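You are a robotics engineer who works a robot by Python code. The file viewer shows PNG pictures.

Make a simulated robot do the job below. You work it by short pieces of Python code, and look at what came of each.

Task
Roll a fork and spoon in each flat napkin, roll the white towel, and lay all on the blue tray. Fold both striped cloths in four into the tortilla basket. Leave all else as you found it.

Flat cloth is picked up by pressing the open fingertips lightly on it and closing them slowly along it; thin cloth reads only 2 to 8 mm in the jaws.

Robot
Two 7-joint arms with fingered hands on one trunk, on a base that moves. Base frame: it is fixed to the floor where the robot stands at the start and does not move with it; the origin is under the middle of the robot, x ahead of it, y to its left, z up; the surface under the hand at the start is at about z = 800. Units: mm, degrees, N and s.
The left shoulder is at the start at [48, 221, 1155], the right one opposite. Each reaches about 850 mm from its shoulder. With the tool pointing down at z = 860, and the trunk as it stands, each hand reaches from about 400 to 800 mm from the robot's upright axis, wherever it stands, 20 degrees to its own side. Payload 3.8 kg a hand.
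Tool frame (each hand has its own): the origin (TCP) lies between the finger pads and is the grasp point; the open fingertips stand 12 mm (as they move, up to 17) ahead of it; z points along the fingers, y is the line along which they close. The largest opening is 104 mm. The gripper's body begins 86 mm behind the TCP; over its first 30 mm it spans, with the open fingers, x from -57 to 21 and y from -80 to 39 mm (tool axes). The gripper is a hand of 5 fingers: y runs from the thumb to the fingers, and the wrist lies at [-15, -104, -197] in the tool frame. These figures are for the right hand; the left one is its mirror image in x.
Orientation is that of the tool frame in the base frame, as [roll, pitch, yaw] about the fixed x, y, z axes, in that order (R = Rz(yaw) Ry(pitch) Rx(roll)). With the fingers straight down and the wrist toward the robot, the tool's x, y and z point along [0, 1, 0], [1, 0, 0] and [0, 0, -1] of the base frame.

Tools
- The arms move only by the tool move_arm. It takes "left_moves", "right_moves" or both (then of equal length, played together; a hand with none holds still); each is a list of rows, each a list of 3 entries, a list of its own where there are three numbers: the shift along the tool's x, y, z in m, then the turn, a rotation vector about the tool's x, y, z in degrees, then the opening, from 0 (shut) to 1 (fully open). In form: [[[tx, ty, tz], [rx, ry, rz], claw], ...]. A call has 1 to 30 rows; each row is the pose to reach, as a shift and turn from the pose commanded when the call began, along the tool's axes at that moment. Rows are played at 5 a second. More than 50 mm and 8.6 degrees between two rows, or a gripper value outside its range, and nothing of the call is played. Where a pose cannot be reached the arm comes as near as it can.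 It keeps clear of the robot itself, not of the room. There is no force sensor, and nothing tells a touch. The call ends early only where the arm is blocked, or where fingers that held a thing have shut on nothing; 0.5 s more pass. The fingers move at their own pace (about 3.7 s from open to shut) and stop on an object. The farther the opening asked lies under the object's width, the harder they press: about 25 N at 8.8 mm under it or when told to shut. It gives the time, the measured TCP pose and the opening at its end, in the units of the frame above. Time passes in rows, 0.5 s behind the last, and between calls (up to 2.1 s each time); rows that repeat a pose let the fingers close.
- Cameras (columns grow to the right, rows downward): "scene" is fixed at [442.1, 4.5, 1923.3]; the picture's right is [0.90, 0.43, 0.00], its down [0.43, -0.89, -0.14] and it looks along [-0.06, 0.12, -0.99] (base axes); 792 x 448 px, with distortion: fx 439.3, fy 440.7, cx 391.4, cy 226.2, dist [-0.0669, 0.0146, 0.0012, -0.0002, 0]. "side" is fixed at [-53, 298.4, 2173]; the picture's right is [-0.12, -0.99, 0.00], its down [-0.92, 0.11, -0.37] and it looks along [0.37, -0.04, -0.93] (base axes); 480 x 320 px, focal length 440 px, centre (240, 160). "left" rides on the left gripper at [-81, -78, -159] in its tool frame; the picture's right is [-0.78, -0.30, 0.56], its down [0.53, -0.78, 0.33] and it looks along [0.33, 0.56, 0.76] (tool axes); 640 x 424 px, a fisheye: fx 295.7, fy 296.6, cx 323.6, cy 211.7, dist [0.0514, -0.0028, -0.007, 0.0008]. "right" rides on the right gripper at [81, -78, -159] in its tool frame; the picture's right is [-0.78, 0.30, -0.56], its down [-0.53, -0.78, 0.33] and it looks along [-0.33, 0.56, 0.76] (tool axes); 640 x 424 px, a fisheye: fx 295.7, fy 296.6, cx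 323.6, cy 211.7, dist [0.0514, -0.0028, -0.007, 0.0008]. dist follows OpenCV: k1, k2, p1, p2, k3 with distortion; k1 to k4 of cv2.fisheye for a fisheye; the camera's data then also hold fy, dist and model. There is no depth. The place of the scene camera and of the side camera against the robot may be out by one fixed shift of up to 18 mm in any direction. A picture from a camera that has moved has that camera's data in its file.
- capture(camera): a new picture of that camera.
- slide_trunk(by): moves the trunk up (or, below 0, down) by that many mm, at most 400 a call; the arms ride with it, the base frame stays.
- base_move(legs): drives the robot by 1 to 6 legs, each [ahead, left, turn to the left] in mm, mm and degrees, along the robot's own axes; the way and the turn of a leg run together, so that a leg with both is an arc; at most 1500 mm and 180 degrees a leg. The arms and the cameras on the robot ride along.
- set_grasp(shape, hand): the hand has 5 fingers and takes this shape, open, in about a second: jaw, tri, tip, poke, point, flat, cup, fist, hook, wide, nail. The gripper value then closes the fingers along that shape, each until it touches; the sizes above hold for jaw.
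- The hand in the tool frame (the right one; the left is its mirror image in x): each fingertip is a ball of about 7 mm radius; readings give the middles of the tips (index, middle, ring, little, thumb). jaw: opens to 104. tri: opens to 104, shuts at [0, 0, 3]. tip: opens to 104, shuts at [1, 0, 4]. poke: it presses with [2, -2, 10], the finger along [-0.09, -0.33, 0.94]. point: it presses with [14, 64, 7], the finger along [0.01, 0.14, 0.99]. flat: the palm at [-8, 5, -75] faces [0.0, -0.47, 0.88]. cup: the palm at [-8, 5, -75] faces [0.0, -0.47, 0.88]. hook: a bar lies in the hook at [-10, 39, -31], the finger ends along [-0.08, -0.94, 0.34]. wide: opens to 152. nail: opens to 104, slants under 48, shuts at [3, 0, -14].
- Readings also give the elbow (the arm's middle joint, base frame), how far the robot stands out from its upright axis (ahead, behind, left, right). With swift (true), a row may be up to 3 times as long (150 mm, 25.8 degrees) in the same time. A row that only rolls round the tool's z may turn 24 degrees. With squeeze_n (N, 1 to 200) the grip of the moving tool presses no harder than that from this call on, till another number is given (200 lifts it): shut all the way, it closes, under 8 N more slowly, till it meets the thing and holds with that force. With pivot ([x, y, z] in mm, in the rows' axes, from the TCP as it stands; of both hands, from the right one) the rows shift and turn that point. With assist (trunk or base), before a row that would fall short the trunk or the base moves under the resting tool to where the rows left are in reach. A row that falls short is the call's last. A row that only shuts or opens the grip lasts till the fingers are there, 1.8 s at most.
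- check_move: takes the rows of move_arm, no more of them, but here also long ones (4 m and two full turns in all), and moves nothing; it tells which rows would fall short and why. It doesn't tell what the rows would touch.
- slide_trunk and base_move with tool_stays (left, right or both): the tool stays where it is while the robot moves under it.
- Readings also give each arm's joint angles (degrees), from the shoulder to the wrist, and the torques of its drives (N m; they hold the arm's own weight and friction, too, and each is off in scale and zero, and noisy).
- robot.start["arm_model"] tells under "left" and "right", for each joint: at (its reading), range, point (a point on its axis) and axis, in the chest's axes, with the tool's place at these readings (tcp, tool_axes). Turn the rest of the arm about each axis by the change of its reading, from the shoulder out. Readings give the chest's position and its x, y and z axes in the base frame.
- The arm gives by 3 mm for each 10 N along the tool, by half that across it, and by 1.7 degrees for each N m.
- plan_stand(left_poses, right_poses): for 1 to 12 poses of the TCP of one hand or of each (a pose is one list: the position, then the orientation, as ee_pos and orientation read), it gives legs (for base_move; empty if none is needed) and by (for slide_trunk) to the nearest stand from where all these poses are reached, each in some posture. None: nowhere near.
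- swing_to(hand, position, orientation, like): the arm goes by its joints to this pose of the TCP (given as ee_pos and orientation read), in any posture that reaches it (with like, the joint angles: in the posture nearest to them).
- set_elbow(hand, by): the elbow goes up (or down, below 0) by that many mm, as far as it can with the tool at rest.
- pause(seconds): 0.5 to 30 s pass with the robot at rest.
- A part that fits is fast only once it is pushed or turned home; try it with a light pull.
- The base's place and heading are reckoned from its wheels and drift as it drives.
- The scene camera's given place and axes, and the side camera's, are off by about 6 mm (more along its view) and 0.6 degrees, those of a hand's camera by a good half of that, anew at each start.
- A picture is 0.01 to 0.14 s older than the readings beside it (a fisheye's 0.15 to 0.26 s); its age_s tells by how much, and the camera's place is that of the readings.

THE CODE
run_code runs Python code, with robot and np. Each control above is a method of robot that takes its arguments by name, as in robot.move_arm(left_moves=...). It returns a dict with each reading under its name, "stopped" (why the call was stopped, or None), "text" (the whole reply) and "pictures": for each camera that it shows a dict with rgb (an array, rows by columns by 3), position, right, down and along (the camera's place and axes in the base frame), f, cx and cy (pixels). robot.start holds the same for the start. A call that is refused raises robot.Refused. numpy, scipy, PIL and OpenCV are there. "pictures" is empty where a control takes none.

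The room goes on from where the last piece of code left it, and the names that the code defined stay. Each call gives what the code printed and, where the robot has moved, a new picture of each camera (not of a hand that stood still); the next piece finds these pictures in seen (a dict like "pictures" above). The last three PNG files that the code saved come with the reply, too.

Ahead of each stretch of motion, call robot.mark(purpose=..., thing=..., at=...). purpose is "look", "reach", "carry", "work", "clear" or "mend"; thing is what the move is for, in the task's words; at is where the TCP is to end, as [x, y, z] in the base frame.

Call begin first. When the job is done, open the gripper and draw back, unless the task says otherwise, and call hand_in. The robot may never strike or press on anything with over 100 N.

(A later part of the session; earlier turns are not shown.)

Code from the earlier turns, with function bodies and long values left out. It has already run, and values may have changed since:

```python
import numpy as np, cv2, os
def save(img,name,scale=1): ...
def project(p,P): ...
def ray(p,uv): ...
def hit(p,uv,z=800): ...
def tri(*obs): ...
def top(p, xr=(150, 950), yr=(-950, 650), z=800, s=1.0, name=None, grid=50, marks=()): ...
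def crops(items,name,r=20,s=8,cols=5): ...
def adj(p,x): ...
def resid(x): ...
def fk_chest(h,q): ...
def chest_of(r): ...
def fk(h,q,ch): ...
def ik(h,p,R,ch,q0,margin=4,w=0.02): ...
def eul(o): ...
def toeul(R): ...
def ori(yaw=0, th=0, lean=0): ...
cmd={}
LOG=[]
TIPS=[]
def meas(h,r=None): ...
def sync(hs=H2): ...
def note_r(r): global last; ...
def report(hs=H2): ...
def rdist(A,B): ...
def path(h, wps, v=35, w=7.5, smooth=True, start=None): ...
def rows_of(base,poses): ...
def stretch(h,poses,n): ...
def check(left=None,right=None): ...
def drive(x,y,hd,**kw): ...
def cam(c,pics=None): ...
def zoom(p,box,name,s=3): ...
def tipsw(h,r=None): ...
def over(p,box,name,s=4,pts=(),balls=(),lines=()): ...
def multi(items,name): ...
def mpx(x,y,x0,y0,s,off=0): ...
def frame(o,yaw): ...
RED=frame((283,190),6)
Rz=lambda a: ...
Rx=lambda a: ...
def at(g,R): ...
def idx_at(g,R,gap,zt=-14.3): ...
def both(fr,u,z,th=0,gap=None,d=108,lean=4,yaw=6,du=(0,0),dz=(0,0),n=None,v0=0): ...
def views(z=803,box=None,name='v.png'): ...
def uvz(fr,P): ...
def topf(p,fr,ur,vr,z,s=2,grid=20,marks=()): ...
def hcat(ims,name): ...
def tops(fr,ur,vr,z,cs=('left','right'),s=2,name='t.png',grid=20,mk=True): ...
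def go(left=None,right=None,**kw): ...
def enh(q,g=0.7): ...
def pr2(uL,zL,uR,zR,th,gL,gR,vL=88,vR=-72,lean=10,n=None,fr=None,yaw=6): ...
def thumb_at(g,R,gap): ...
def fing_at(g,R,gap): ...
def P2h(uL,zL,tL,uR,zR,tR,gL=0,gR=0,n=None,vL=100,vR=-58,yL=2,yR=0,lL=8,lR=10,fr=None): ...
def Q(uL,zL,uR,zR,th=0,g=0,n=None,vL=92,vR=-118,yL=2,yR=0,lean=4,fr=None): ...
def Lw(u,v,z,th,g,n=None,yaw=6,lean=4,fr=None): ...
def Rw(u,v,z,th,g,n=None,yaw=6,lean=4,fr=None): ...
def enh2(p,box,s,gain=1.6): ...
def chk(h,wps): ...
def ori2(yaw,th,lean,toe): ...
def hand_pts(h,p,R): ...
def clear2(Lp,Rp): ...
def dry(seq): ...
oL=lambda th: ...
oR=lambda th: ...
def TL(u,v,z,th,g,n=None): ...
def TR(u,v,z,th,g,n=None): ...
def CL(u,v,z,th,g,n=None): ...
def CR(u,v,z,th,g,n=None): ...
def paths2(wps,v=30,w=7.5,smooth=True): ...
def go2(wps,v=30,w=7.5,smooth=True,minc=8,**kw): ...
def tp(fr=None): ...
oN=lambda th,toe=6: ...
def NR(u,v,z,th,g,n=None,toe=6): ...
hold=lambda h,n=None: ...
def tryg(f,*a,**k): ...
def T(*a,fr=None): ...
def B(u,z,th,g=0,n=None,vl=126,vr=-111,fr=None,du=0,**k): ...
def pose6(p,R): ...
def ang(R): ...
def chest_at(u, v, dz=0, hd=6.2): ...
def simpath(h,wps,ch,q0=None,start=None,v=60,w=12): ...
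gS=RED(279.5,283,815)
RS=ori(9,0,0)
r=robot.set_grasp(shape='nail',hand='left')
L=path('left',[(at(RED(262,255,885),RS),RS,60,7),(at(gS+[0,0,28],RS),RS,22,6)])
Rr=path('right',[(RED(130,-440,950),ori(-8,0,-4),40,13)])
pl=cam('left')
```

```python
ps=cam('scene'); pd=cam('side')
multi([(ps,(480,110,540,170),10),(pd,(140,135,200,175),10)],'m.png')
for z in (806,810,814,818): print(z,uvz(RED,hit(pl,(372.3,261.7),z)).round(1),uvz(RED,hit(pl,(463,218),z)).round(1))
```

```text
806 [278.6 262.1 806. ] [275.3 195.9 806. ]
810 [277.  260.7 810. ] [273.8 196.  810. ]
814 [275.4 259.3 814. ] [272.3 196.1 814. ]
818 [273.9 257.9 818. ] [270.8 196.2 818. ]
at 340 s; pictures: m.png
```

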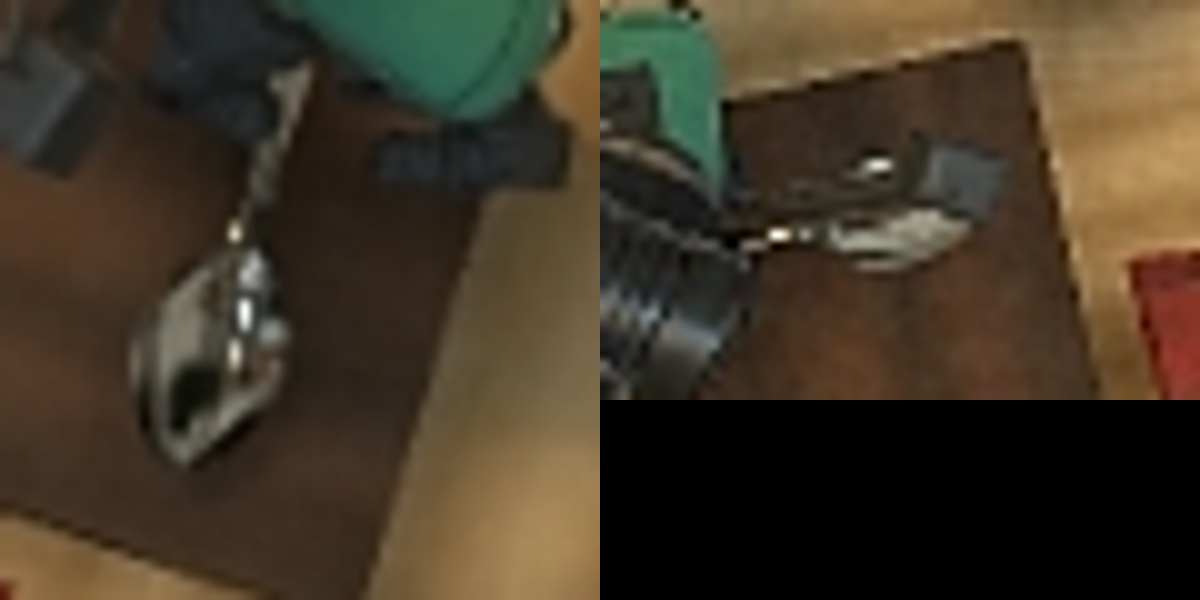

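```python
gS=RED(275,277,815.5)
robot.mark(purpose='reach',thing='spoon',at=[float(x) for x in at(gS,RS)])
L=path('left',[(at(gS+[0,0,8],RS),RS,21,2),(at(gS,RS),RS,19,2),(None,None,0,5),(None,None,0,3)])
tryg(go,L,None,squeeze_n=8,quiet=True); report(['left'])
robot.mark(purpose='carry',thing='spoon',at=[float(x) for x in at(gS+[0,0,45],RS)])
L=path('left',[(at(gS+[0,0,8],RS),RS,0,1),(at(gS+[0,0,45],RS),RS,0,3)])
tryg(go,L,None,quiet=True); report(['left'])
pl=cam('left'); over(pl,(200,100,560,380),'l.png',3,balls=tipsw('left')[[0,4]])
```

```text
left t 344.5 pos [529.  497.4 800.7] err [ 0.4  0.3 -0.4] rot err [ 0.  -0.1  0.2] gap 0.0 
   q [18.6, 45.5, -39.8, 88.9, 22.9, -46.4, 41.3] elb [119.9, 584.1, 1089.9] 
   tq [11.15, 6.43, 5.92, 3.97, -0.36, 0.48, -0.04] 
   tips [[-4.8, 3.3, -13.0], [7.2, -3.0, -58.0], [25.2, -6.3, -64.6], [36.8, -6.2, -70.0], [-3.1, -6.8, -16.5]]
left t 345.7 pos [529.4 497.7 845.8] err [ 0.8  0.6 -0.3] rot err [ 0.  -0.2  0.2] gap 0.0 
   q [19.2, 49.3, -37.6, 96.2, 26.2, -52.2, 41.4] elb [116.0, 598.8, 1104.9] 
   tq [11.66, 6.15, 6.2, 3.57, -0.32, 0.45, -0.06] 
   tips [[-5.2, 5.8, -13.9], [8.0, -2.2, -56.4], [25.2, -4.1, -64.2], [36.3, -6.2, -68.6], [-3.1, -6.8, -16.5]]
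at 346 s; pictures: scene, left, side, l.png
```

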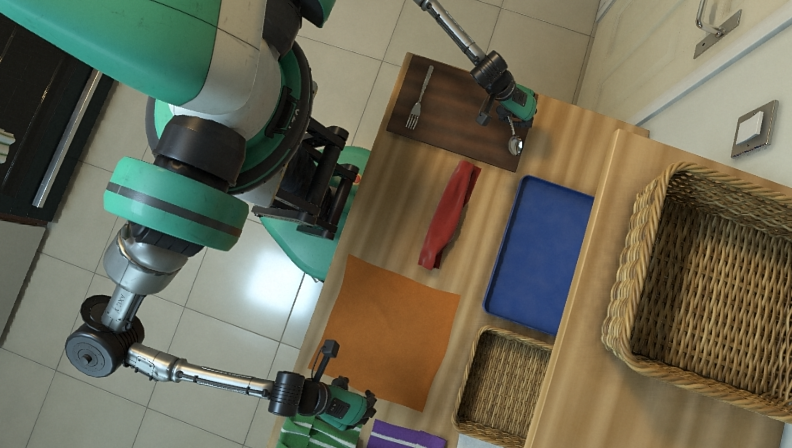

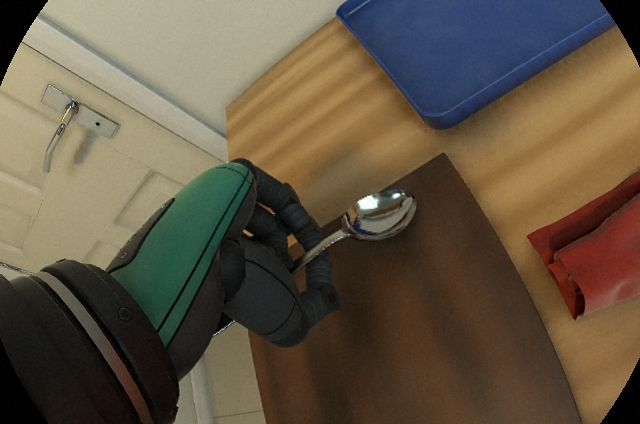

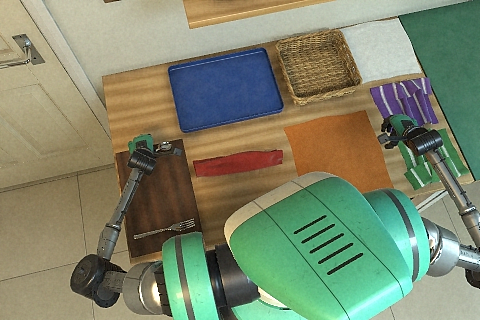

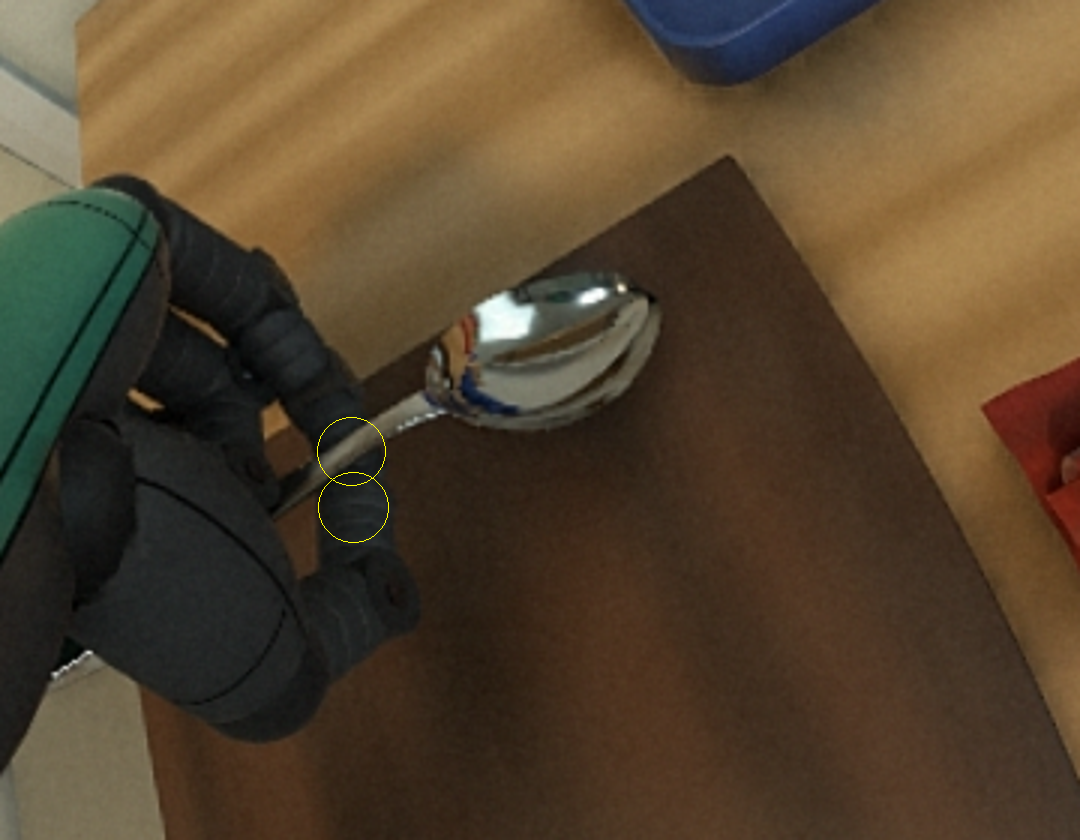

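```python
ps=cam('scene'); pd=cam('side'); pr=cam('right')
multi([(ps,(490,70,560,170),8),(pd,(110,125,200,175),8)],'m.png')
```

```text
at 346 s; pictures: m.png
```

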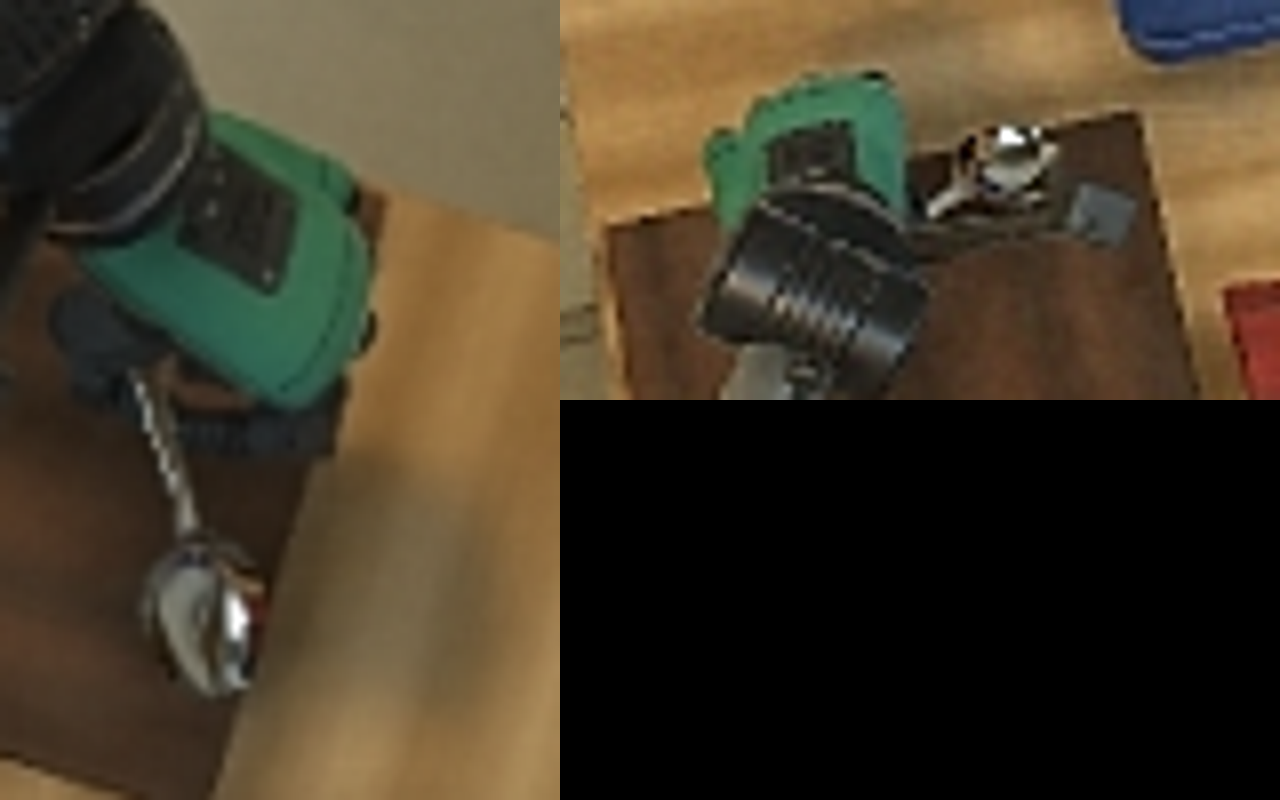

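```python
J,e1=tri((pl,(344,234)),(ps,(513.5,136.9))); Tp,e2_=tri((pl,(417,199)),(ps,(518.5,157.1)))
print(uvz(RED,J),e1,uvz(RED,Tp),e2_,np.linalg.norm(J-Tp))
print('pinch',uvz(RED,tipsw('left')[[0,4]]).round(1))
# handle point seen near thumb and handle end
N,e3=tri((pl,(293,270)),(ps,(506.7,116.5))); print(uvz(RED,N),e3)
for z in (830,840,850,860,870,880): print(z,uvz(RED,hit(pl,(344,234),z)).round(1),uvz(RED,hit(pl,(417,199),z)).round(1),uvz(RED,hit(pl,(218,324),z)).round(1))
print(tops.__name__)
hcat([topf(cam('scene'),RED,(-60,340),(-520,-140),803,2),topf(cam('right'),RED,(-60,340),(-520,-140),803,2)],'t.png')
```

```text
[303.72225191 264.60189662 821.3       ] [5.6 5.6] [335.00343336 222.60204321 769.2       ] [9.2 9.2] 73.87090090150512
pinch [[283.2 275.4 859.7]
 [270.5 276.8 862.3]]
[260.98349207 272.21099696 893.5       ] [0.2 0.2]
830 [300.1 267.1 830. ] [295.4 210.1 830. ] [280.8 415.7 830. ]
840 [294.5 262.9 840. ] [290.1 209.2 840. ] [276.3 402.9 840. ]
850 [289.  258.7 850. ] [284.8 208.3 850. ] [271.9 390.1 850. ]
860 [283.4 254.5 860. ] [279.5 207.4 860. ] [267.4 377.4 860. ]
870 [277.8 250.3 870. ] [274.2 206.5 870. ] [262.9 364.6 870. ]
880 [272.2 246.1 880. ] [268.8 205.6 880. ] [258.5 351.8 880. ]
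tops
at 346 s; pictures: t.png
```

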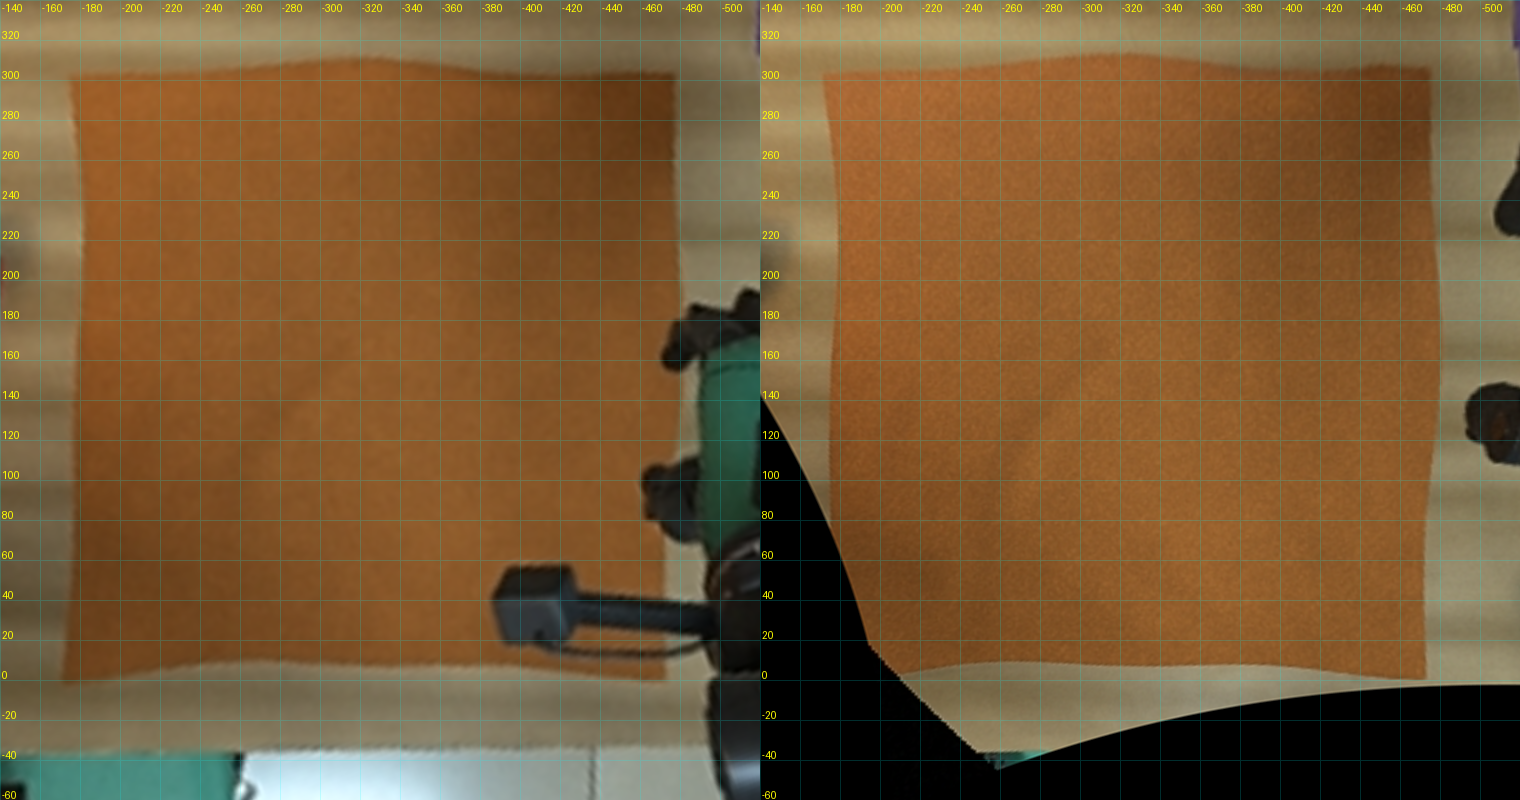

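```python
pl=cam('left'); ps=cam('scene'); pd=cam('side'); over(pl,(200,100,560,380),'l.png',3,balls=tipsw('left')[[0,4]])
print(tri((ps,(513.5,136.9)),(pd,(160.6,148.4)))); 
for a,b in (((513.5,136.9),(160.6,148.4)),((518.5,157.1),(171.9,143.8))):
    X,e=tri((ps,a),(pd,b)); print(uvz(RED,X).round(1),e)
```

```text
(array([556. , 472.8, 834.6]), array([0.2, 0.2]))
[301.1 252.7 834.6] [0.2 0.2]
[333.7 218.7 790.8] [4.6 4.6]
at 346 s; pictures: l.png
```

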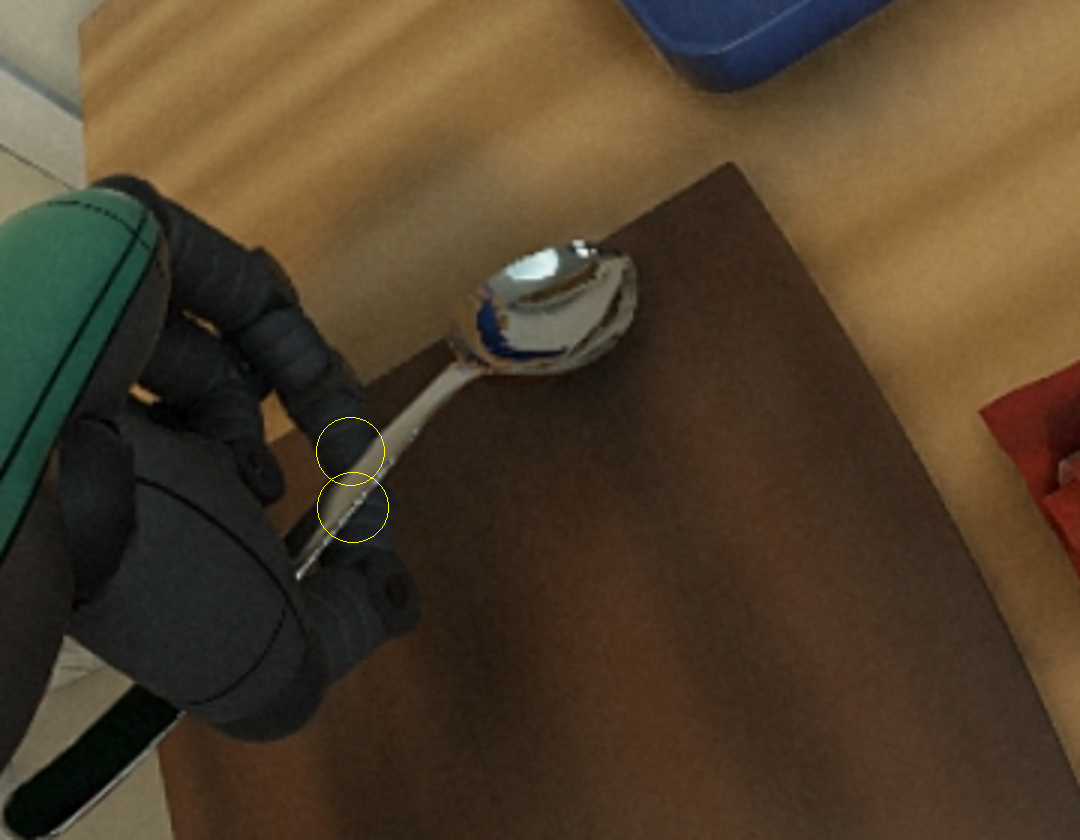

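```python
J,e1=tri((pl,(355,221.7)),(ps,(513.5,136.9)),(pd,(160.6,148.4))); Tp,e2_=tri((pl,(407,186)),(ps,(518.5,157.1)),(pd,(171.9,143.8)))
print(uvz(RED,J).round(1),e1,uvz(RED,Tp).round(1),e2_,np.linalg.norm(J-Tp))
for z in (805,815,830,840,850,860,870,880,900,920): print(z,uvz(RED,hit(pl,(355,221.7),z)).round(1),uvz(RED,hit(pl,(407,186),z)).round(1),uvz(RED,hit(pl,(205,375),z)).round(1))
multi([(ps,(490,70,560,170),8),(pd,(110,125,200,175),8)],'m.png')
```

```text
[300.8 252.9 835.6] [0.9 0.5 0.6] [333.4 217.9 789.7] [2.2 5.6 3.5] 66.30218699258712
805 [318.8 264.8 805. ] [322.7 214.6 805. ] [243.  482.7 805. ]
815 [313.  261.3 815. ] [316.7 213.5 815. ] [241.  468.2 815. ]
830 [304.3 255.9 830. ] [307.7 212.  830. ] [238.  446.3 830. ]
840 [298.4 252.4 840. ] [301.7 211.  840. ] [236.  431.8 840. ]
850 [292.6 248.8 850. ] [295.6 210.  850. ] [234.  417.2 850. ]
860 [286.8 245.3 860. ] [289.6 209.  860. ] [232.  402.6 860. ]
870 [281.  241.7 870. ] [283.6 207.9 870. ] [230.  388.1 870. ]
880 [275.2 238.1 880. ] [277.6 206.9 880. ] [228.  373.5 880. ]
900 [263.5 231.  900. ] [265.5 204.9 900. ] [224.  344.4 900. ]
920 [251.9 223.9 920. ] [253.5 202.8 920. ] [220.1 315.3 920. ]
at 346 s; pictures: m.png
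```

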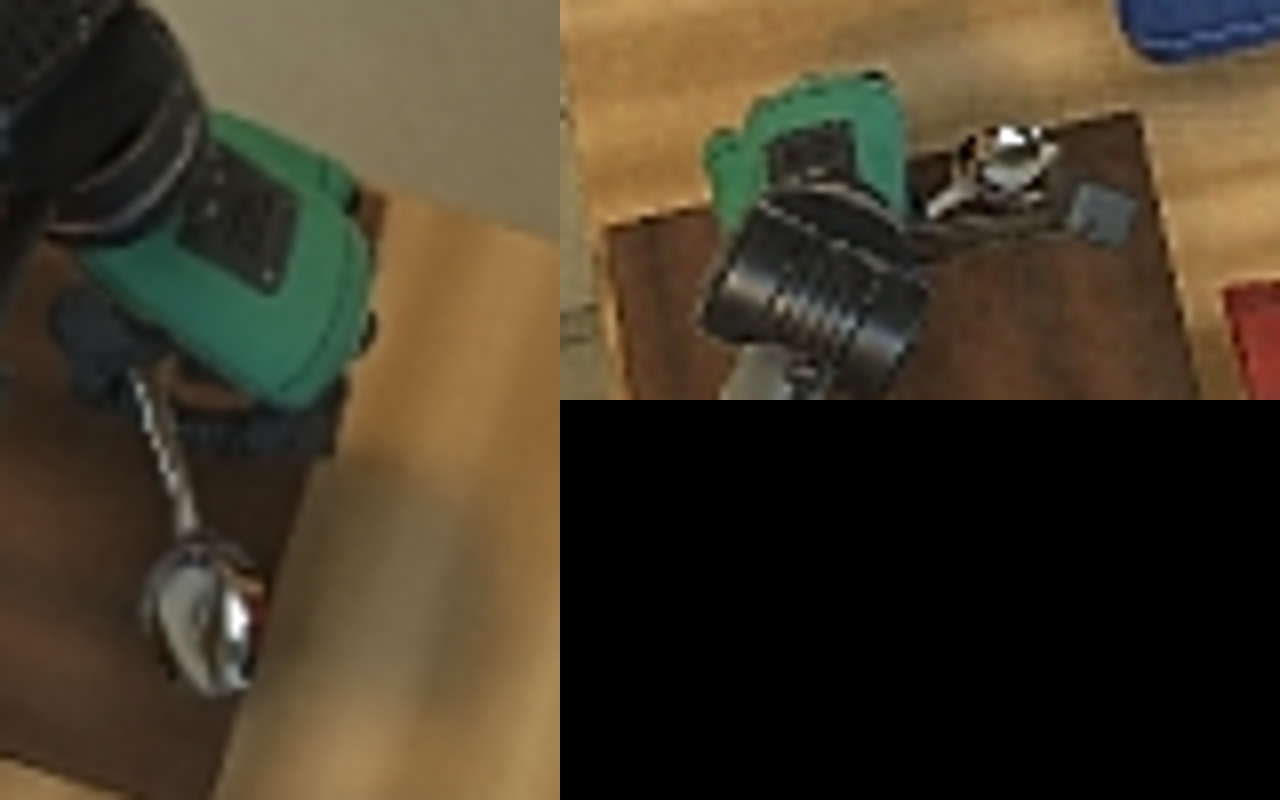

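```python
R1=ori(16,7,0); g1=RED(297,312,815.5)
robot.mark(purpose='mend',thing='spoon',at=[float(x) for x in at(g1,R1)])
gi=g1+R1@np.array([-0.8,7.5,0])
L=path('left',[(at(RED(287,297,835),ori(13,4,0)),ori(13,4,0),0,4),(at(g1,R1),R1,0,4)]+[(idx_at(gi,R1,g),R1,g,2) for g in (12,24,36,46)]+[(None,None,46,1)])
tryg(go,L,None,quiet=True); report(['left'])
pl=cam('left'); over(pl,(200,100,560,380),'l.png',3,balls=tipsw('left')[[0,4]]); print(uvz(RED,tipsw('left')[[0,4]]).round(1))
```

```text
left t 349.8 pos [528.5 529.  801.7] err [2.3 0.5 3. ] rot err [-0.2 -0.1 -0. ] gap 46.4 
   q [12.5, 46.4, -35.1, 90.2, 10.6, -42.5, 53.5] elb [97.9, 585.9, 1086.9] 
   tq [6.96, 6.96, 3.29, 2.64, -0.02, -0.37, -0.16] 
   tips [[-1.1, 29.8, -14.8], [8.2, -2.5, -47.0], [25.2, -7.0, -56.2], [36.6, -8.2, -62.0], [-0.2, -31.3, -14.2]]
[[307.1 315.3 820. ]
 [247.3 305.6 812. ]]
at 350 s; pictures: scene, left, side, l.png
```

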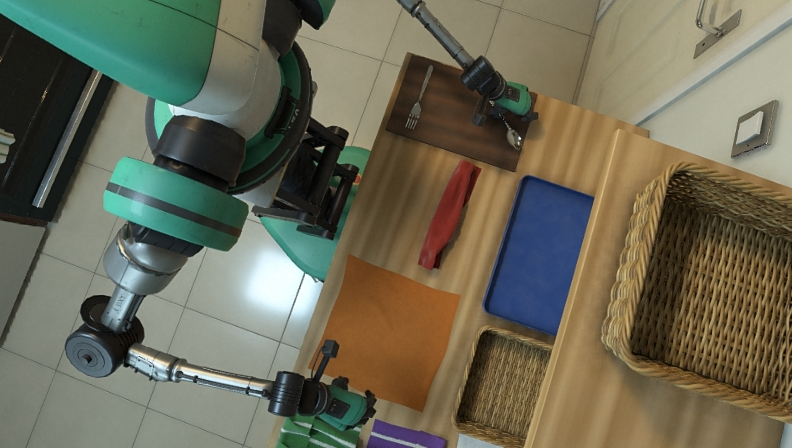

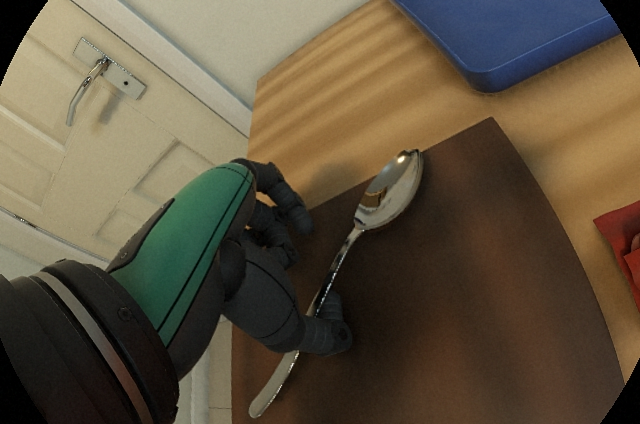

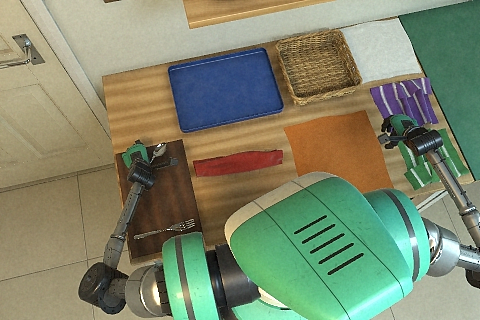

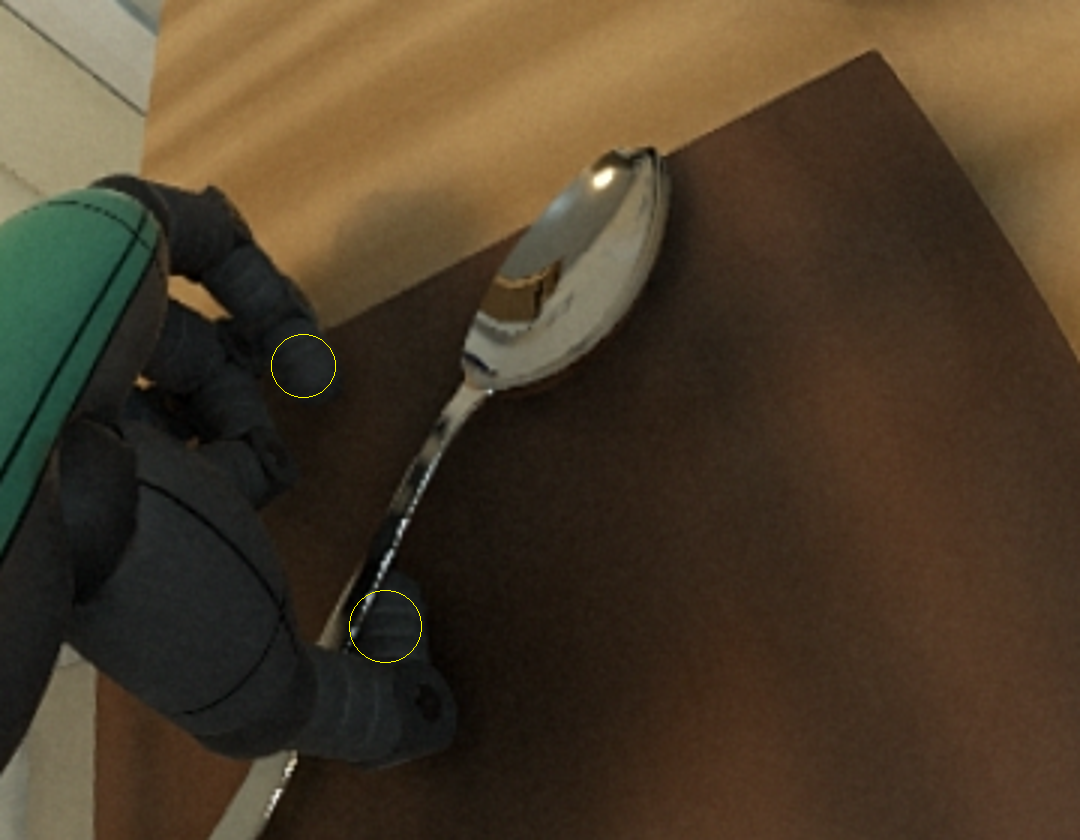

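```python
for h,s,g,t in sorted([x for x in TIPS if x[1]=='nail' and x[2]>40],key=lambda x:x[2]): print(h,g,t[0],t[4])
print()
sg=set()
for h,s,g,t in sorted([x for x in TIPS if x[1]=='jaw' and x[0]=='left'],key=lambda x:x[2]):
    k=round(g/4)
    if k not in sg: sg.add(k); print(h,g,t.tolist())
```

```text
right 43.7 [  0.6  28.9 -14.1] [  1.4 -30.2 -14.7]
left 45.6 [ -0.4  30.  -13.7] [ -0.7 -30.9 -15.5]
left 46.4 [ -1.1  29.8 -14.8] [ -0.2 -31.3 -14.2]
right 59.7 [ 0.8 37.5 -5.1] [  0.4 -37.8  -6.5]
left 95.8 [-0.6 54.5  4.7] [  0.6 -55.9   4.2]
left 96.1 [-0.5 56.1  3.8] [  0.6 -59.5   2.3]
right 98.0 [ 1.6 58.3  3.6] [  0.6 -58.9   1.8]

left 0.0 [[-6.6, 5.5, 4.0], [10.5, 4.5, 4.2], [28.8, 2.8, -0.6], [42.8, 5.6, -11.8], [0.2, -3.4, 1.6]]
left 2.7 [[-6.3, 9.0, 3.9], [10.9, 9.2, 3.7], [27.9, 10.2, -0.5], [43.4, 12.1, -12.6], [-0.5, -9.8, 3.2]]
left 7.2 [[-6.1, 8.2, 2.6], [10.6, 9.3, 3.0], [27.0, 8.5, -0.6], [43.3, 6.8, -12.0], [-0.5, -6.1, 0.5]]
left 10.3 [[-6.2, 10.4, 3.3], [11.1, 11.4, 3.0], [28.5, 7.6, 0.6], [41.6, 10.2, -11.8], [-0.9, -4.6, 0.1]]
left 15.6 [[-5.8, 12.0, 4.1], [10.6, 15.0, 2.2], [26.4, 11.9, 0.8], [41.2, 13.4, -12.3], [-1.3, -10.9, 2.2]]
left 22.4 [[-7.0, 13.8, 3.0], [10.7, 17.6, 1.9], [27.8, 16.6, -0.1], [43.1, 18.7, -11.6], [-0.7, -8.4, -0.7]]
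left 26.2 [[-6.3, 19.4, 4.3], [10.5, 20.4, 4.6], [27.3, 19.8, 0.4], [42.7, 22.0, -12.2], [0.0, -20.3, 3.2]]
left 30.0 [[-5.3, 22.1, 3.4], [11.0, 22.2, 4.1], [27.4, 23.7, 0.1], [42.9, 25.0, -12.6], [-0.2, -23.0, 3.1]]
left 36.5 [[-6.0, 23.7, 3.6], [10.5, 24.5, 3.5], [27.0, 25.5, 1.4], [42.2, 27.0, -11.8], [0.4, -26.1, 2.9]]
left 41.4 [[-6.2, 27.2, 3.5], [10.2, 27.6, 3.8], [26.9, 28.9, -0.4], [42.8, 31.1, -11.9], [0.4, -28.2, 3.6]]
left 42.9 [[-5.7, 29.0, 4.5], [10.7, 28.6, 4.0], [27.7, 27.9, 0.0], [41.9, 30.7, -12.1], [1.0, -29.1, 3.0]]
left 46.0 [[-6.2, 30.5, 4.2], [13.1, 29.8, 3.8], [27.6, 29.8, 0.0], [43.3, 34.3, -12.4], [-0.4, -30.2, 3.2]]
left 50.5 [[-6.0, 32.1, 3.9], [11.2, 32.8, 3.8], [26.9, 33.0, 1.1], [41.3, 34.2, -12.4], [0.5, -33.0, 2.8]]
left 55.9 [[-5.9, 36.2, 4.4], [11.1, 35.5, 4.3], [28.1, 35.9, -0.7], [42.0, 39.1, -12.8], [-0.2, -35.2, 3.4]]
left 60.8 [[-5.8, 37.2, 4.4], [10.5, 36.7, 4.6], [28.0, 37.6, 0.5], [43.1, 39.6, -12.2], [-0.2, -38.4, 3.2]]
left 63.1 [[-6.1, 39.8, 3.6], [11.3, 37.9, 3.7], [28.6, 39.8, -0.2], [42.6, 41.3, -12.3], [0.3, -39.8, 3.0]]
left 66.9 [[-6.3, 39.9, 4.9], [10.4, 39.6, 3.1], [27.3, 39.8, -0.5], [42.2, 41.5, -11.5], [-0.5, -41.0, 2.6]]
left 87.8 [[-5.7, 50.8, 3.8], [11.0, 50.9, 4.4], [28.1, 51.2, 0.9], [41.7, 48.7, -15.2], [-0.2, -51.4, 3.1]]
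left 99.2 [[-5.3, 58.6, 2.8], [11.0, 51.5, 3.3], [28.0, 53.3, 2.1], [43.7, 46.3, -14.4], [-0.9, -58.3, 1.3]]
left 103.7 [[-6.9, 57.5, 3.4], [11.2, 58.2, 4.2], [27.8, 60.3, 0.3], [42.8, 57.3, -18.9], [-0.3, -58.8, 2.0]]
at 350 s; pictures: none, as the robot has not moved
```

```python
R2=ori(16,0,0)
def th_at(g,R,t): return np.array(g)-R@np.array(t)
robot.mark(purpose='mend',thing='spoon',at=[float(x) for x in RED(322,315,860)])
L=path('left',[(th_at(RED(262,308,815),ori(16,3,0),(0,-31,-14.5)),ori(16,3,0),46,2),(th_at(RED(276,311,818),R2,(0,-31,-14.5)),R2,46,2),(th_at(RED(278,311,818),R2,(0,-38,-6)),R2,60,3),(th_at(RED(276,311,818),R2,(0,-44,3)),R2,73,3),(th_at(RED(266,309,820),R2,(0,-44,3)),R2,73,2),(th_at(RED(258,300,856),R2,(0,-44,3)),R2,73,3)])
tryg(go,L,None,quiet=True); report(['left'])
robot.pause(seconds=0.5) if False else None
pl=cam('left'); over(pl,(200,100,560,380),'l.png',3,balls=tipsw('left')[[0,4]]); print(uvz(RED,tipsw('left')[[0,4]]).round(1))
```

```text
left t 353.1 pos [550.2 527.5 858.8] err [-0.3  0.  -0.2] rot err [ 0.2 -0.   0.1] gap 74.1 
   q [22.6, 47.7, -36.1, 91.8, 25.9, -55.4, 43.6] elb [130.1, 594.9, 1105.0] 
   tq [12.03, 7.38, 6.4, 3.72, -0.35, 0.5, -0.03] 
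   tips [[0.0, 44.2, 4.6], [8.2, -2.5, -47.0], [25.2, -7.0, -56.2], [36.6, -8.2, -62.0], [0.0, -44.9, 3.1]]
[[344.5 315.5 854.3]
 [256.8 299.9 855.6]]
at 353 s; pictures: scene, left, side, l.png
```

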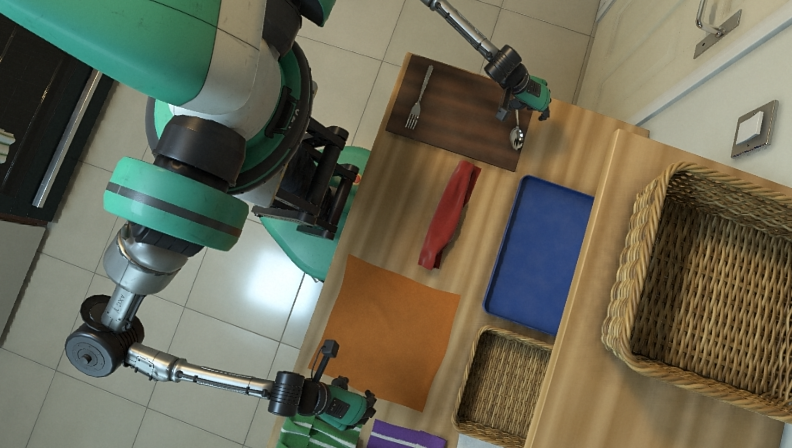

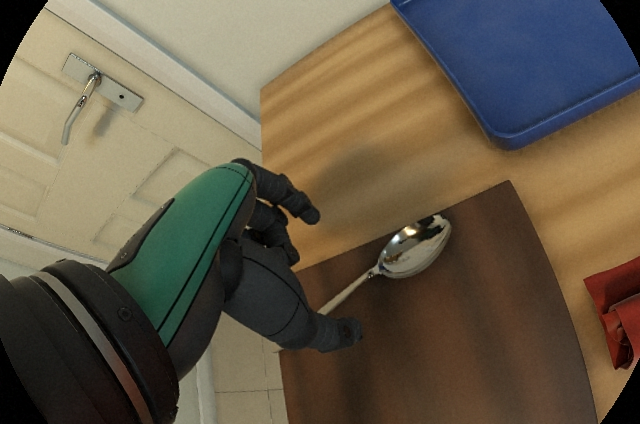

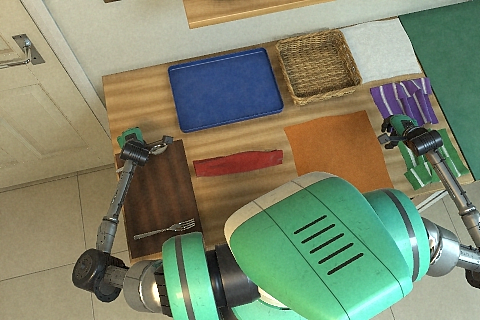

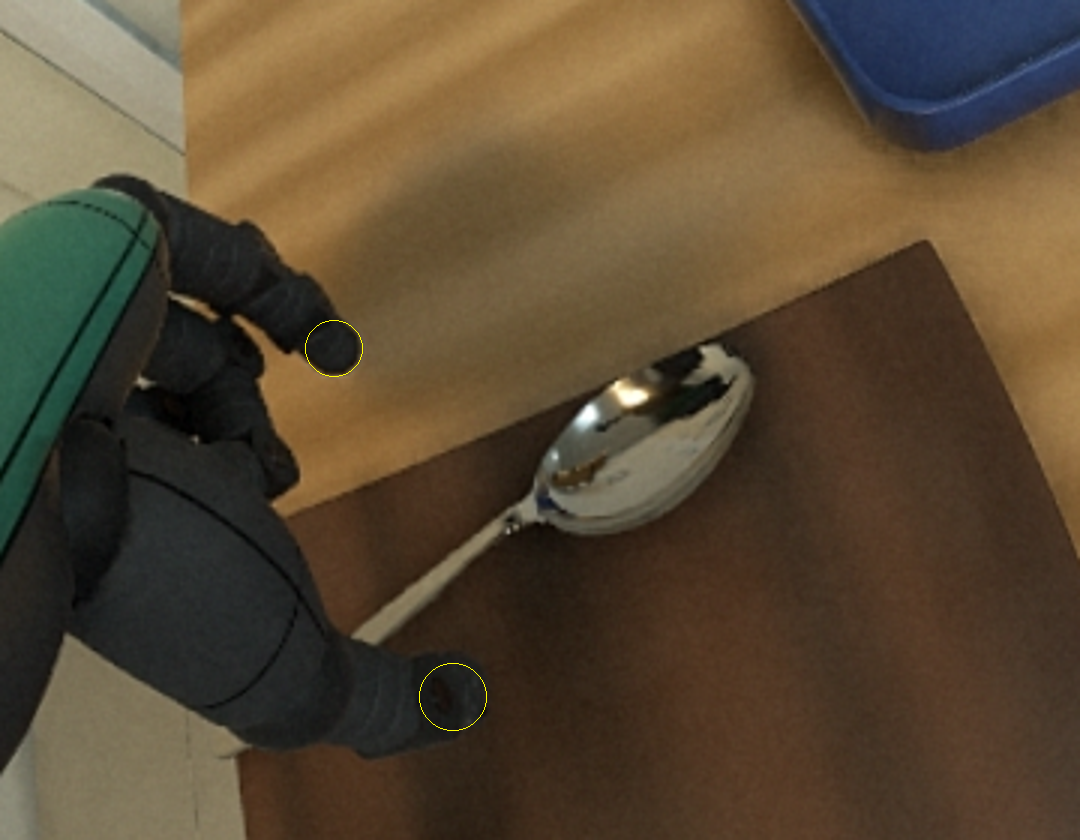

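```python
pl=cam('left'); ps=cam('scene'); pd=cam('side')
hcat([topf(pl,RED,(240,350),(200,420),814,3.5,10),topf(ps,RED,(240,350),(200,420),814,3.5,10)],'t.png')
zoom(pl,(350,190,470,300),'z.png',8)
```

```text
at 353 s; pictures: t.png, z.png
```

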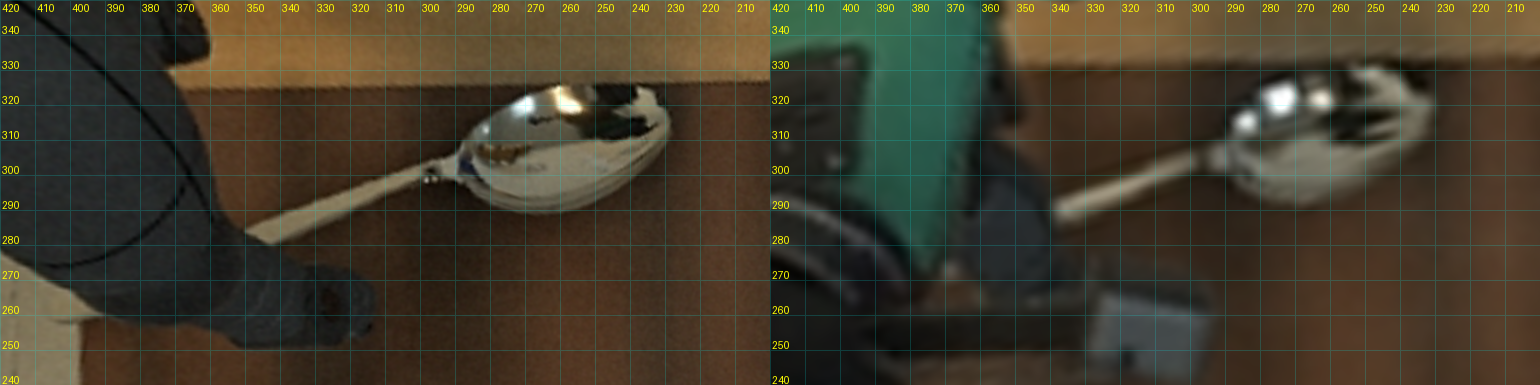

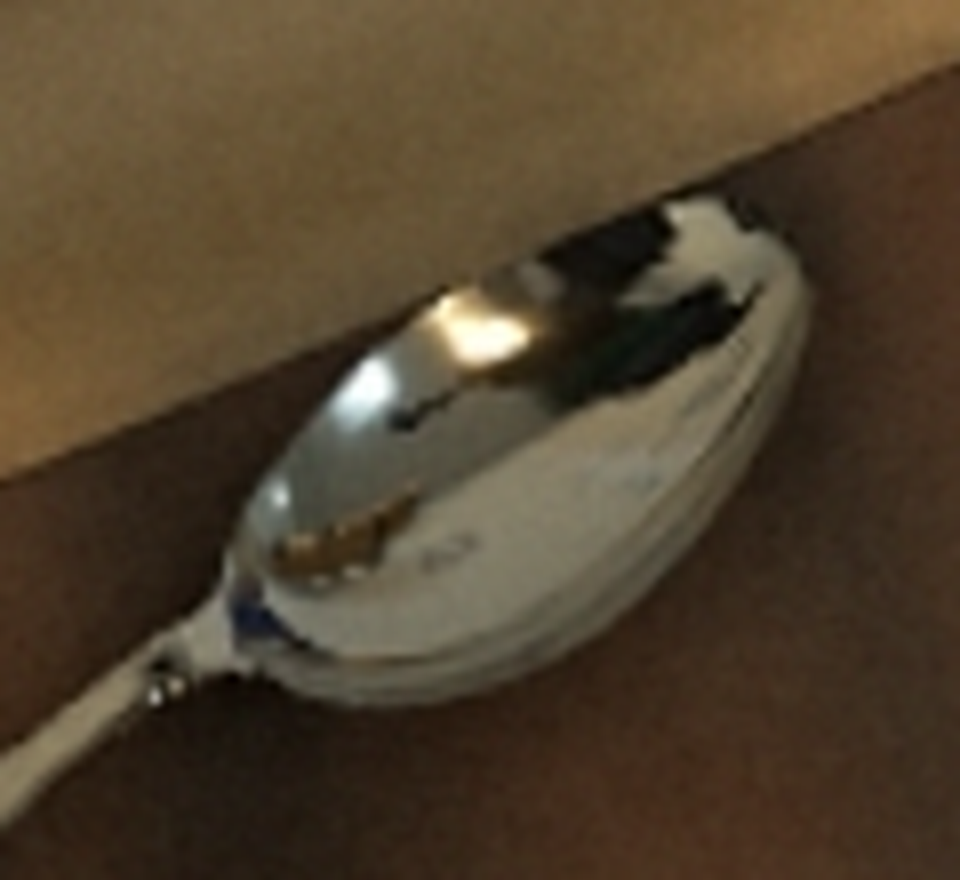

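```python
RB=ori(23,0,0); gB=RED(309,261,818)
robot.mark(purpose='reach',thing='spoon',at=[float(x) for x in gB])
r=robot.set_grasp(shape='tri',hand='left'); note_r(r); sync(['left']); cmd['left'][2]=104
print(r['left_fingertips'],r['left_finger_gap'])
L=path('left',[(gB+[0,0,28],RB,72,6),(gB+[0,0,2],RB,54,4)])
tryg(go,L,None,squeeze_n=6,quiet=True); report(['left'])
pl=cam('left'); over(pl,(200,100,560,380),'l.png',3,balls=tipsw('left')[[0,1,4]]); print(uvz(RED,tipsw('left')[[0,1,4]]).round(1))
hcat([topf(pl,RED,(240,370),(200,420),815,3.5,10,uvz(RED,tipsw('left')[[0,1,4]]))],'t.png')
```

```text
[[-9.2, 57.5, 3.3], [8.5, 52.7, 5.2], [25.2, -7.0, -56.2], [36.6, -8.2, -62.0], [-0.1, -61.0, 1.7]] 93.9
left t 356.7 pos [563.3 481.1 820.5] err [ 0.3 -0.8  0.5] rot err [ 0.  -0.   0.2] gap 52.8 
   q [24.5, 37.4, -40.0, 85.9, 13.4, -59.2, 54.9] elb [153.1, 555.0, 1076.1] 
   tq [12.37, 5.27, 5.67, 4.81, -0.59, 0.27, -0.01] 
   tips [[-8.9, 32.8, 3.8], [9.2, 33.6, 3.7], [25.2, -7.0, -56.2], [36.6, -8.2, -62.0], [-0.2, -34.7, 2.6]]
[[343.2 261.4 816.7]
 [338.6 278.9 816.8]
 [276.1 249.8 817.9]]
at 357 s; pictures: scene, left, side, l.png, t.png
```

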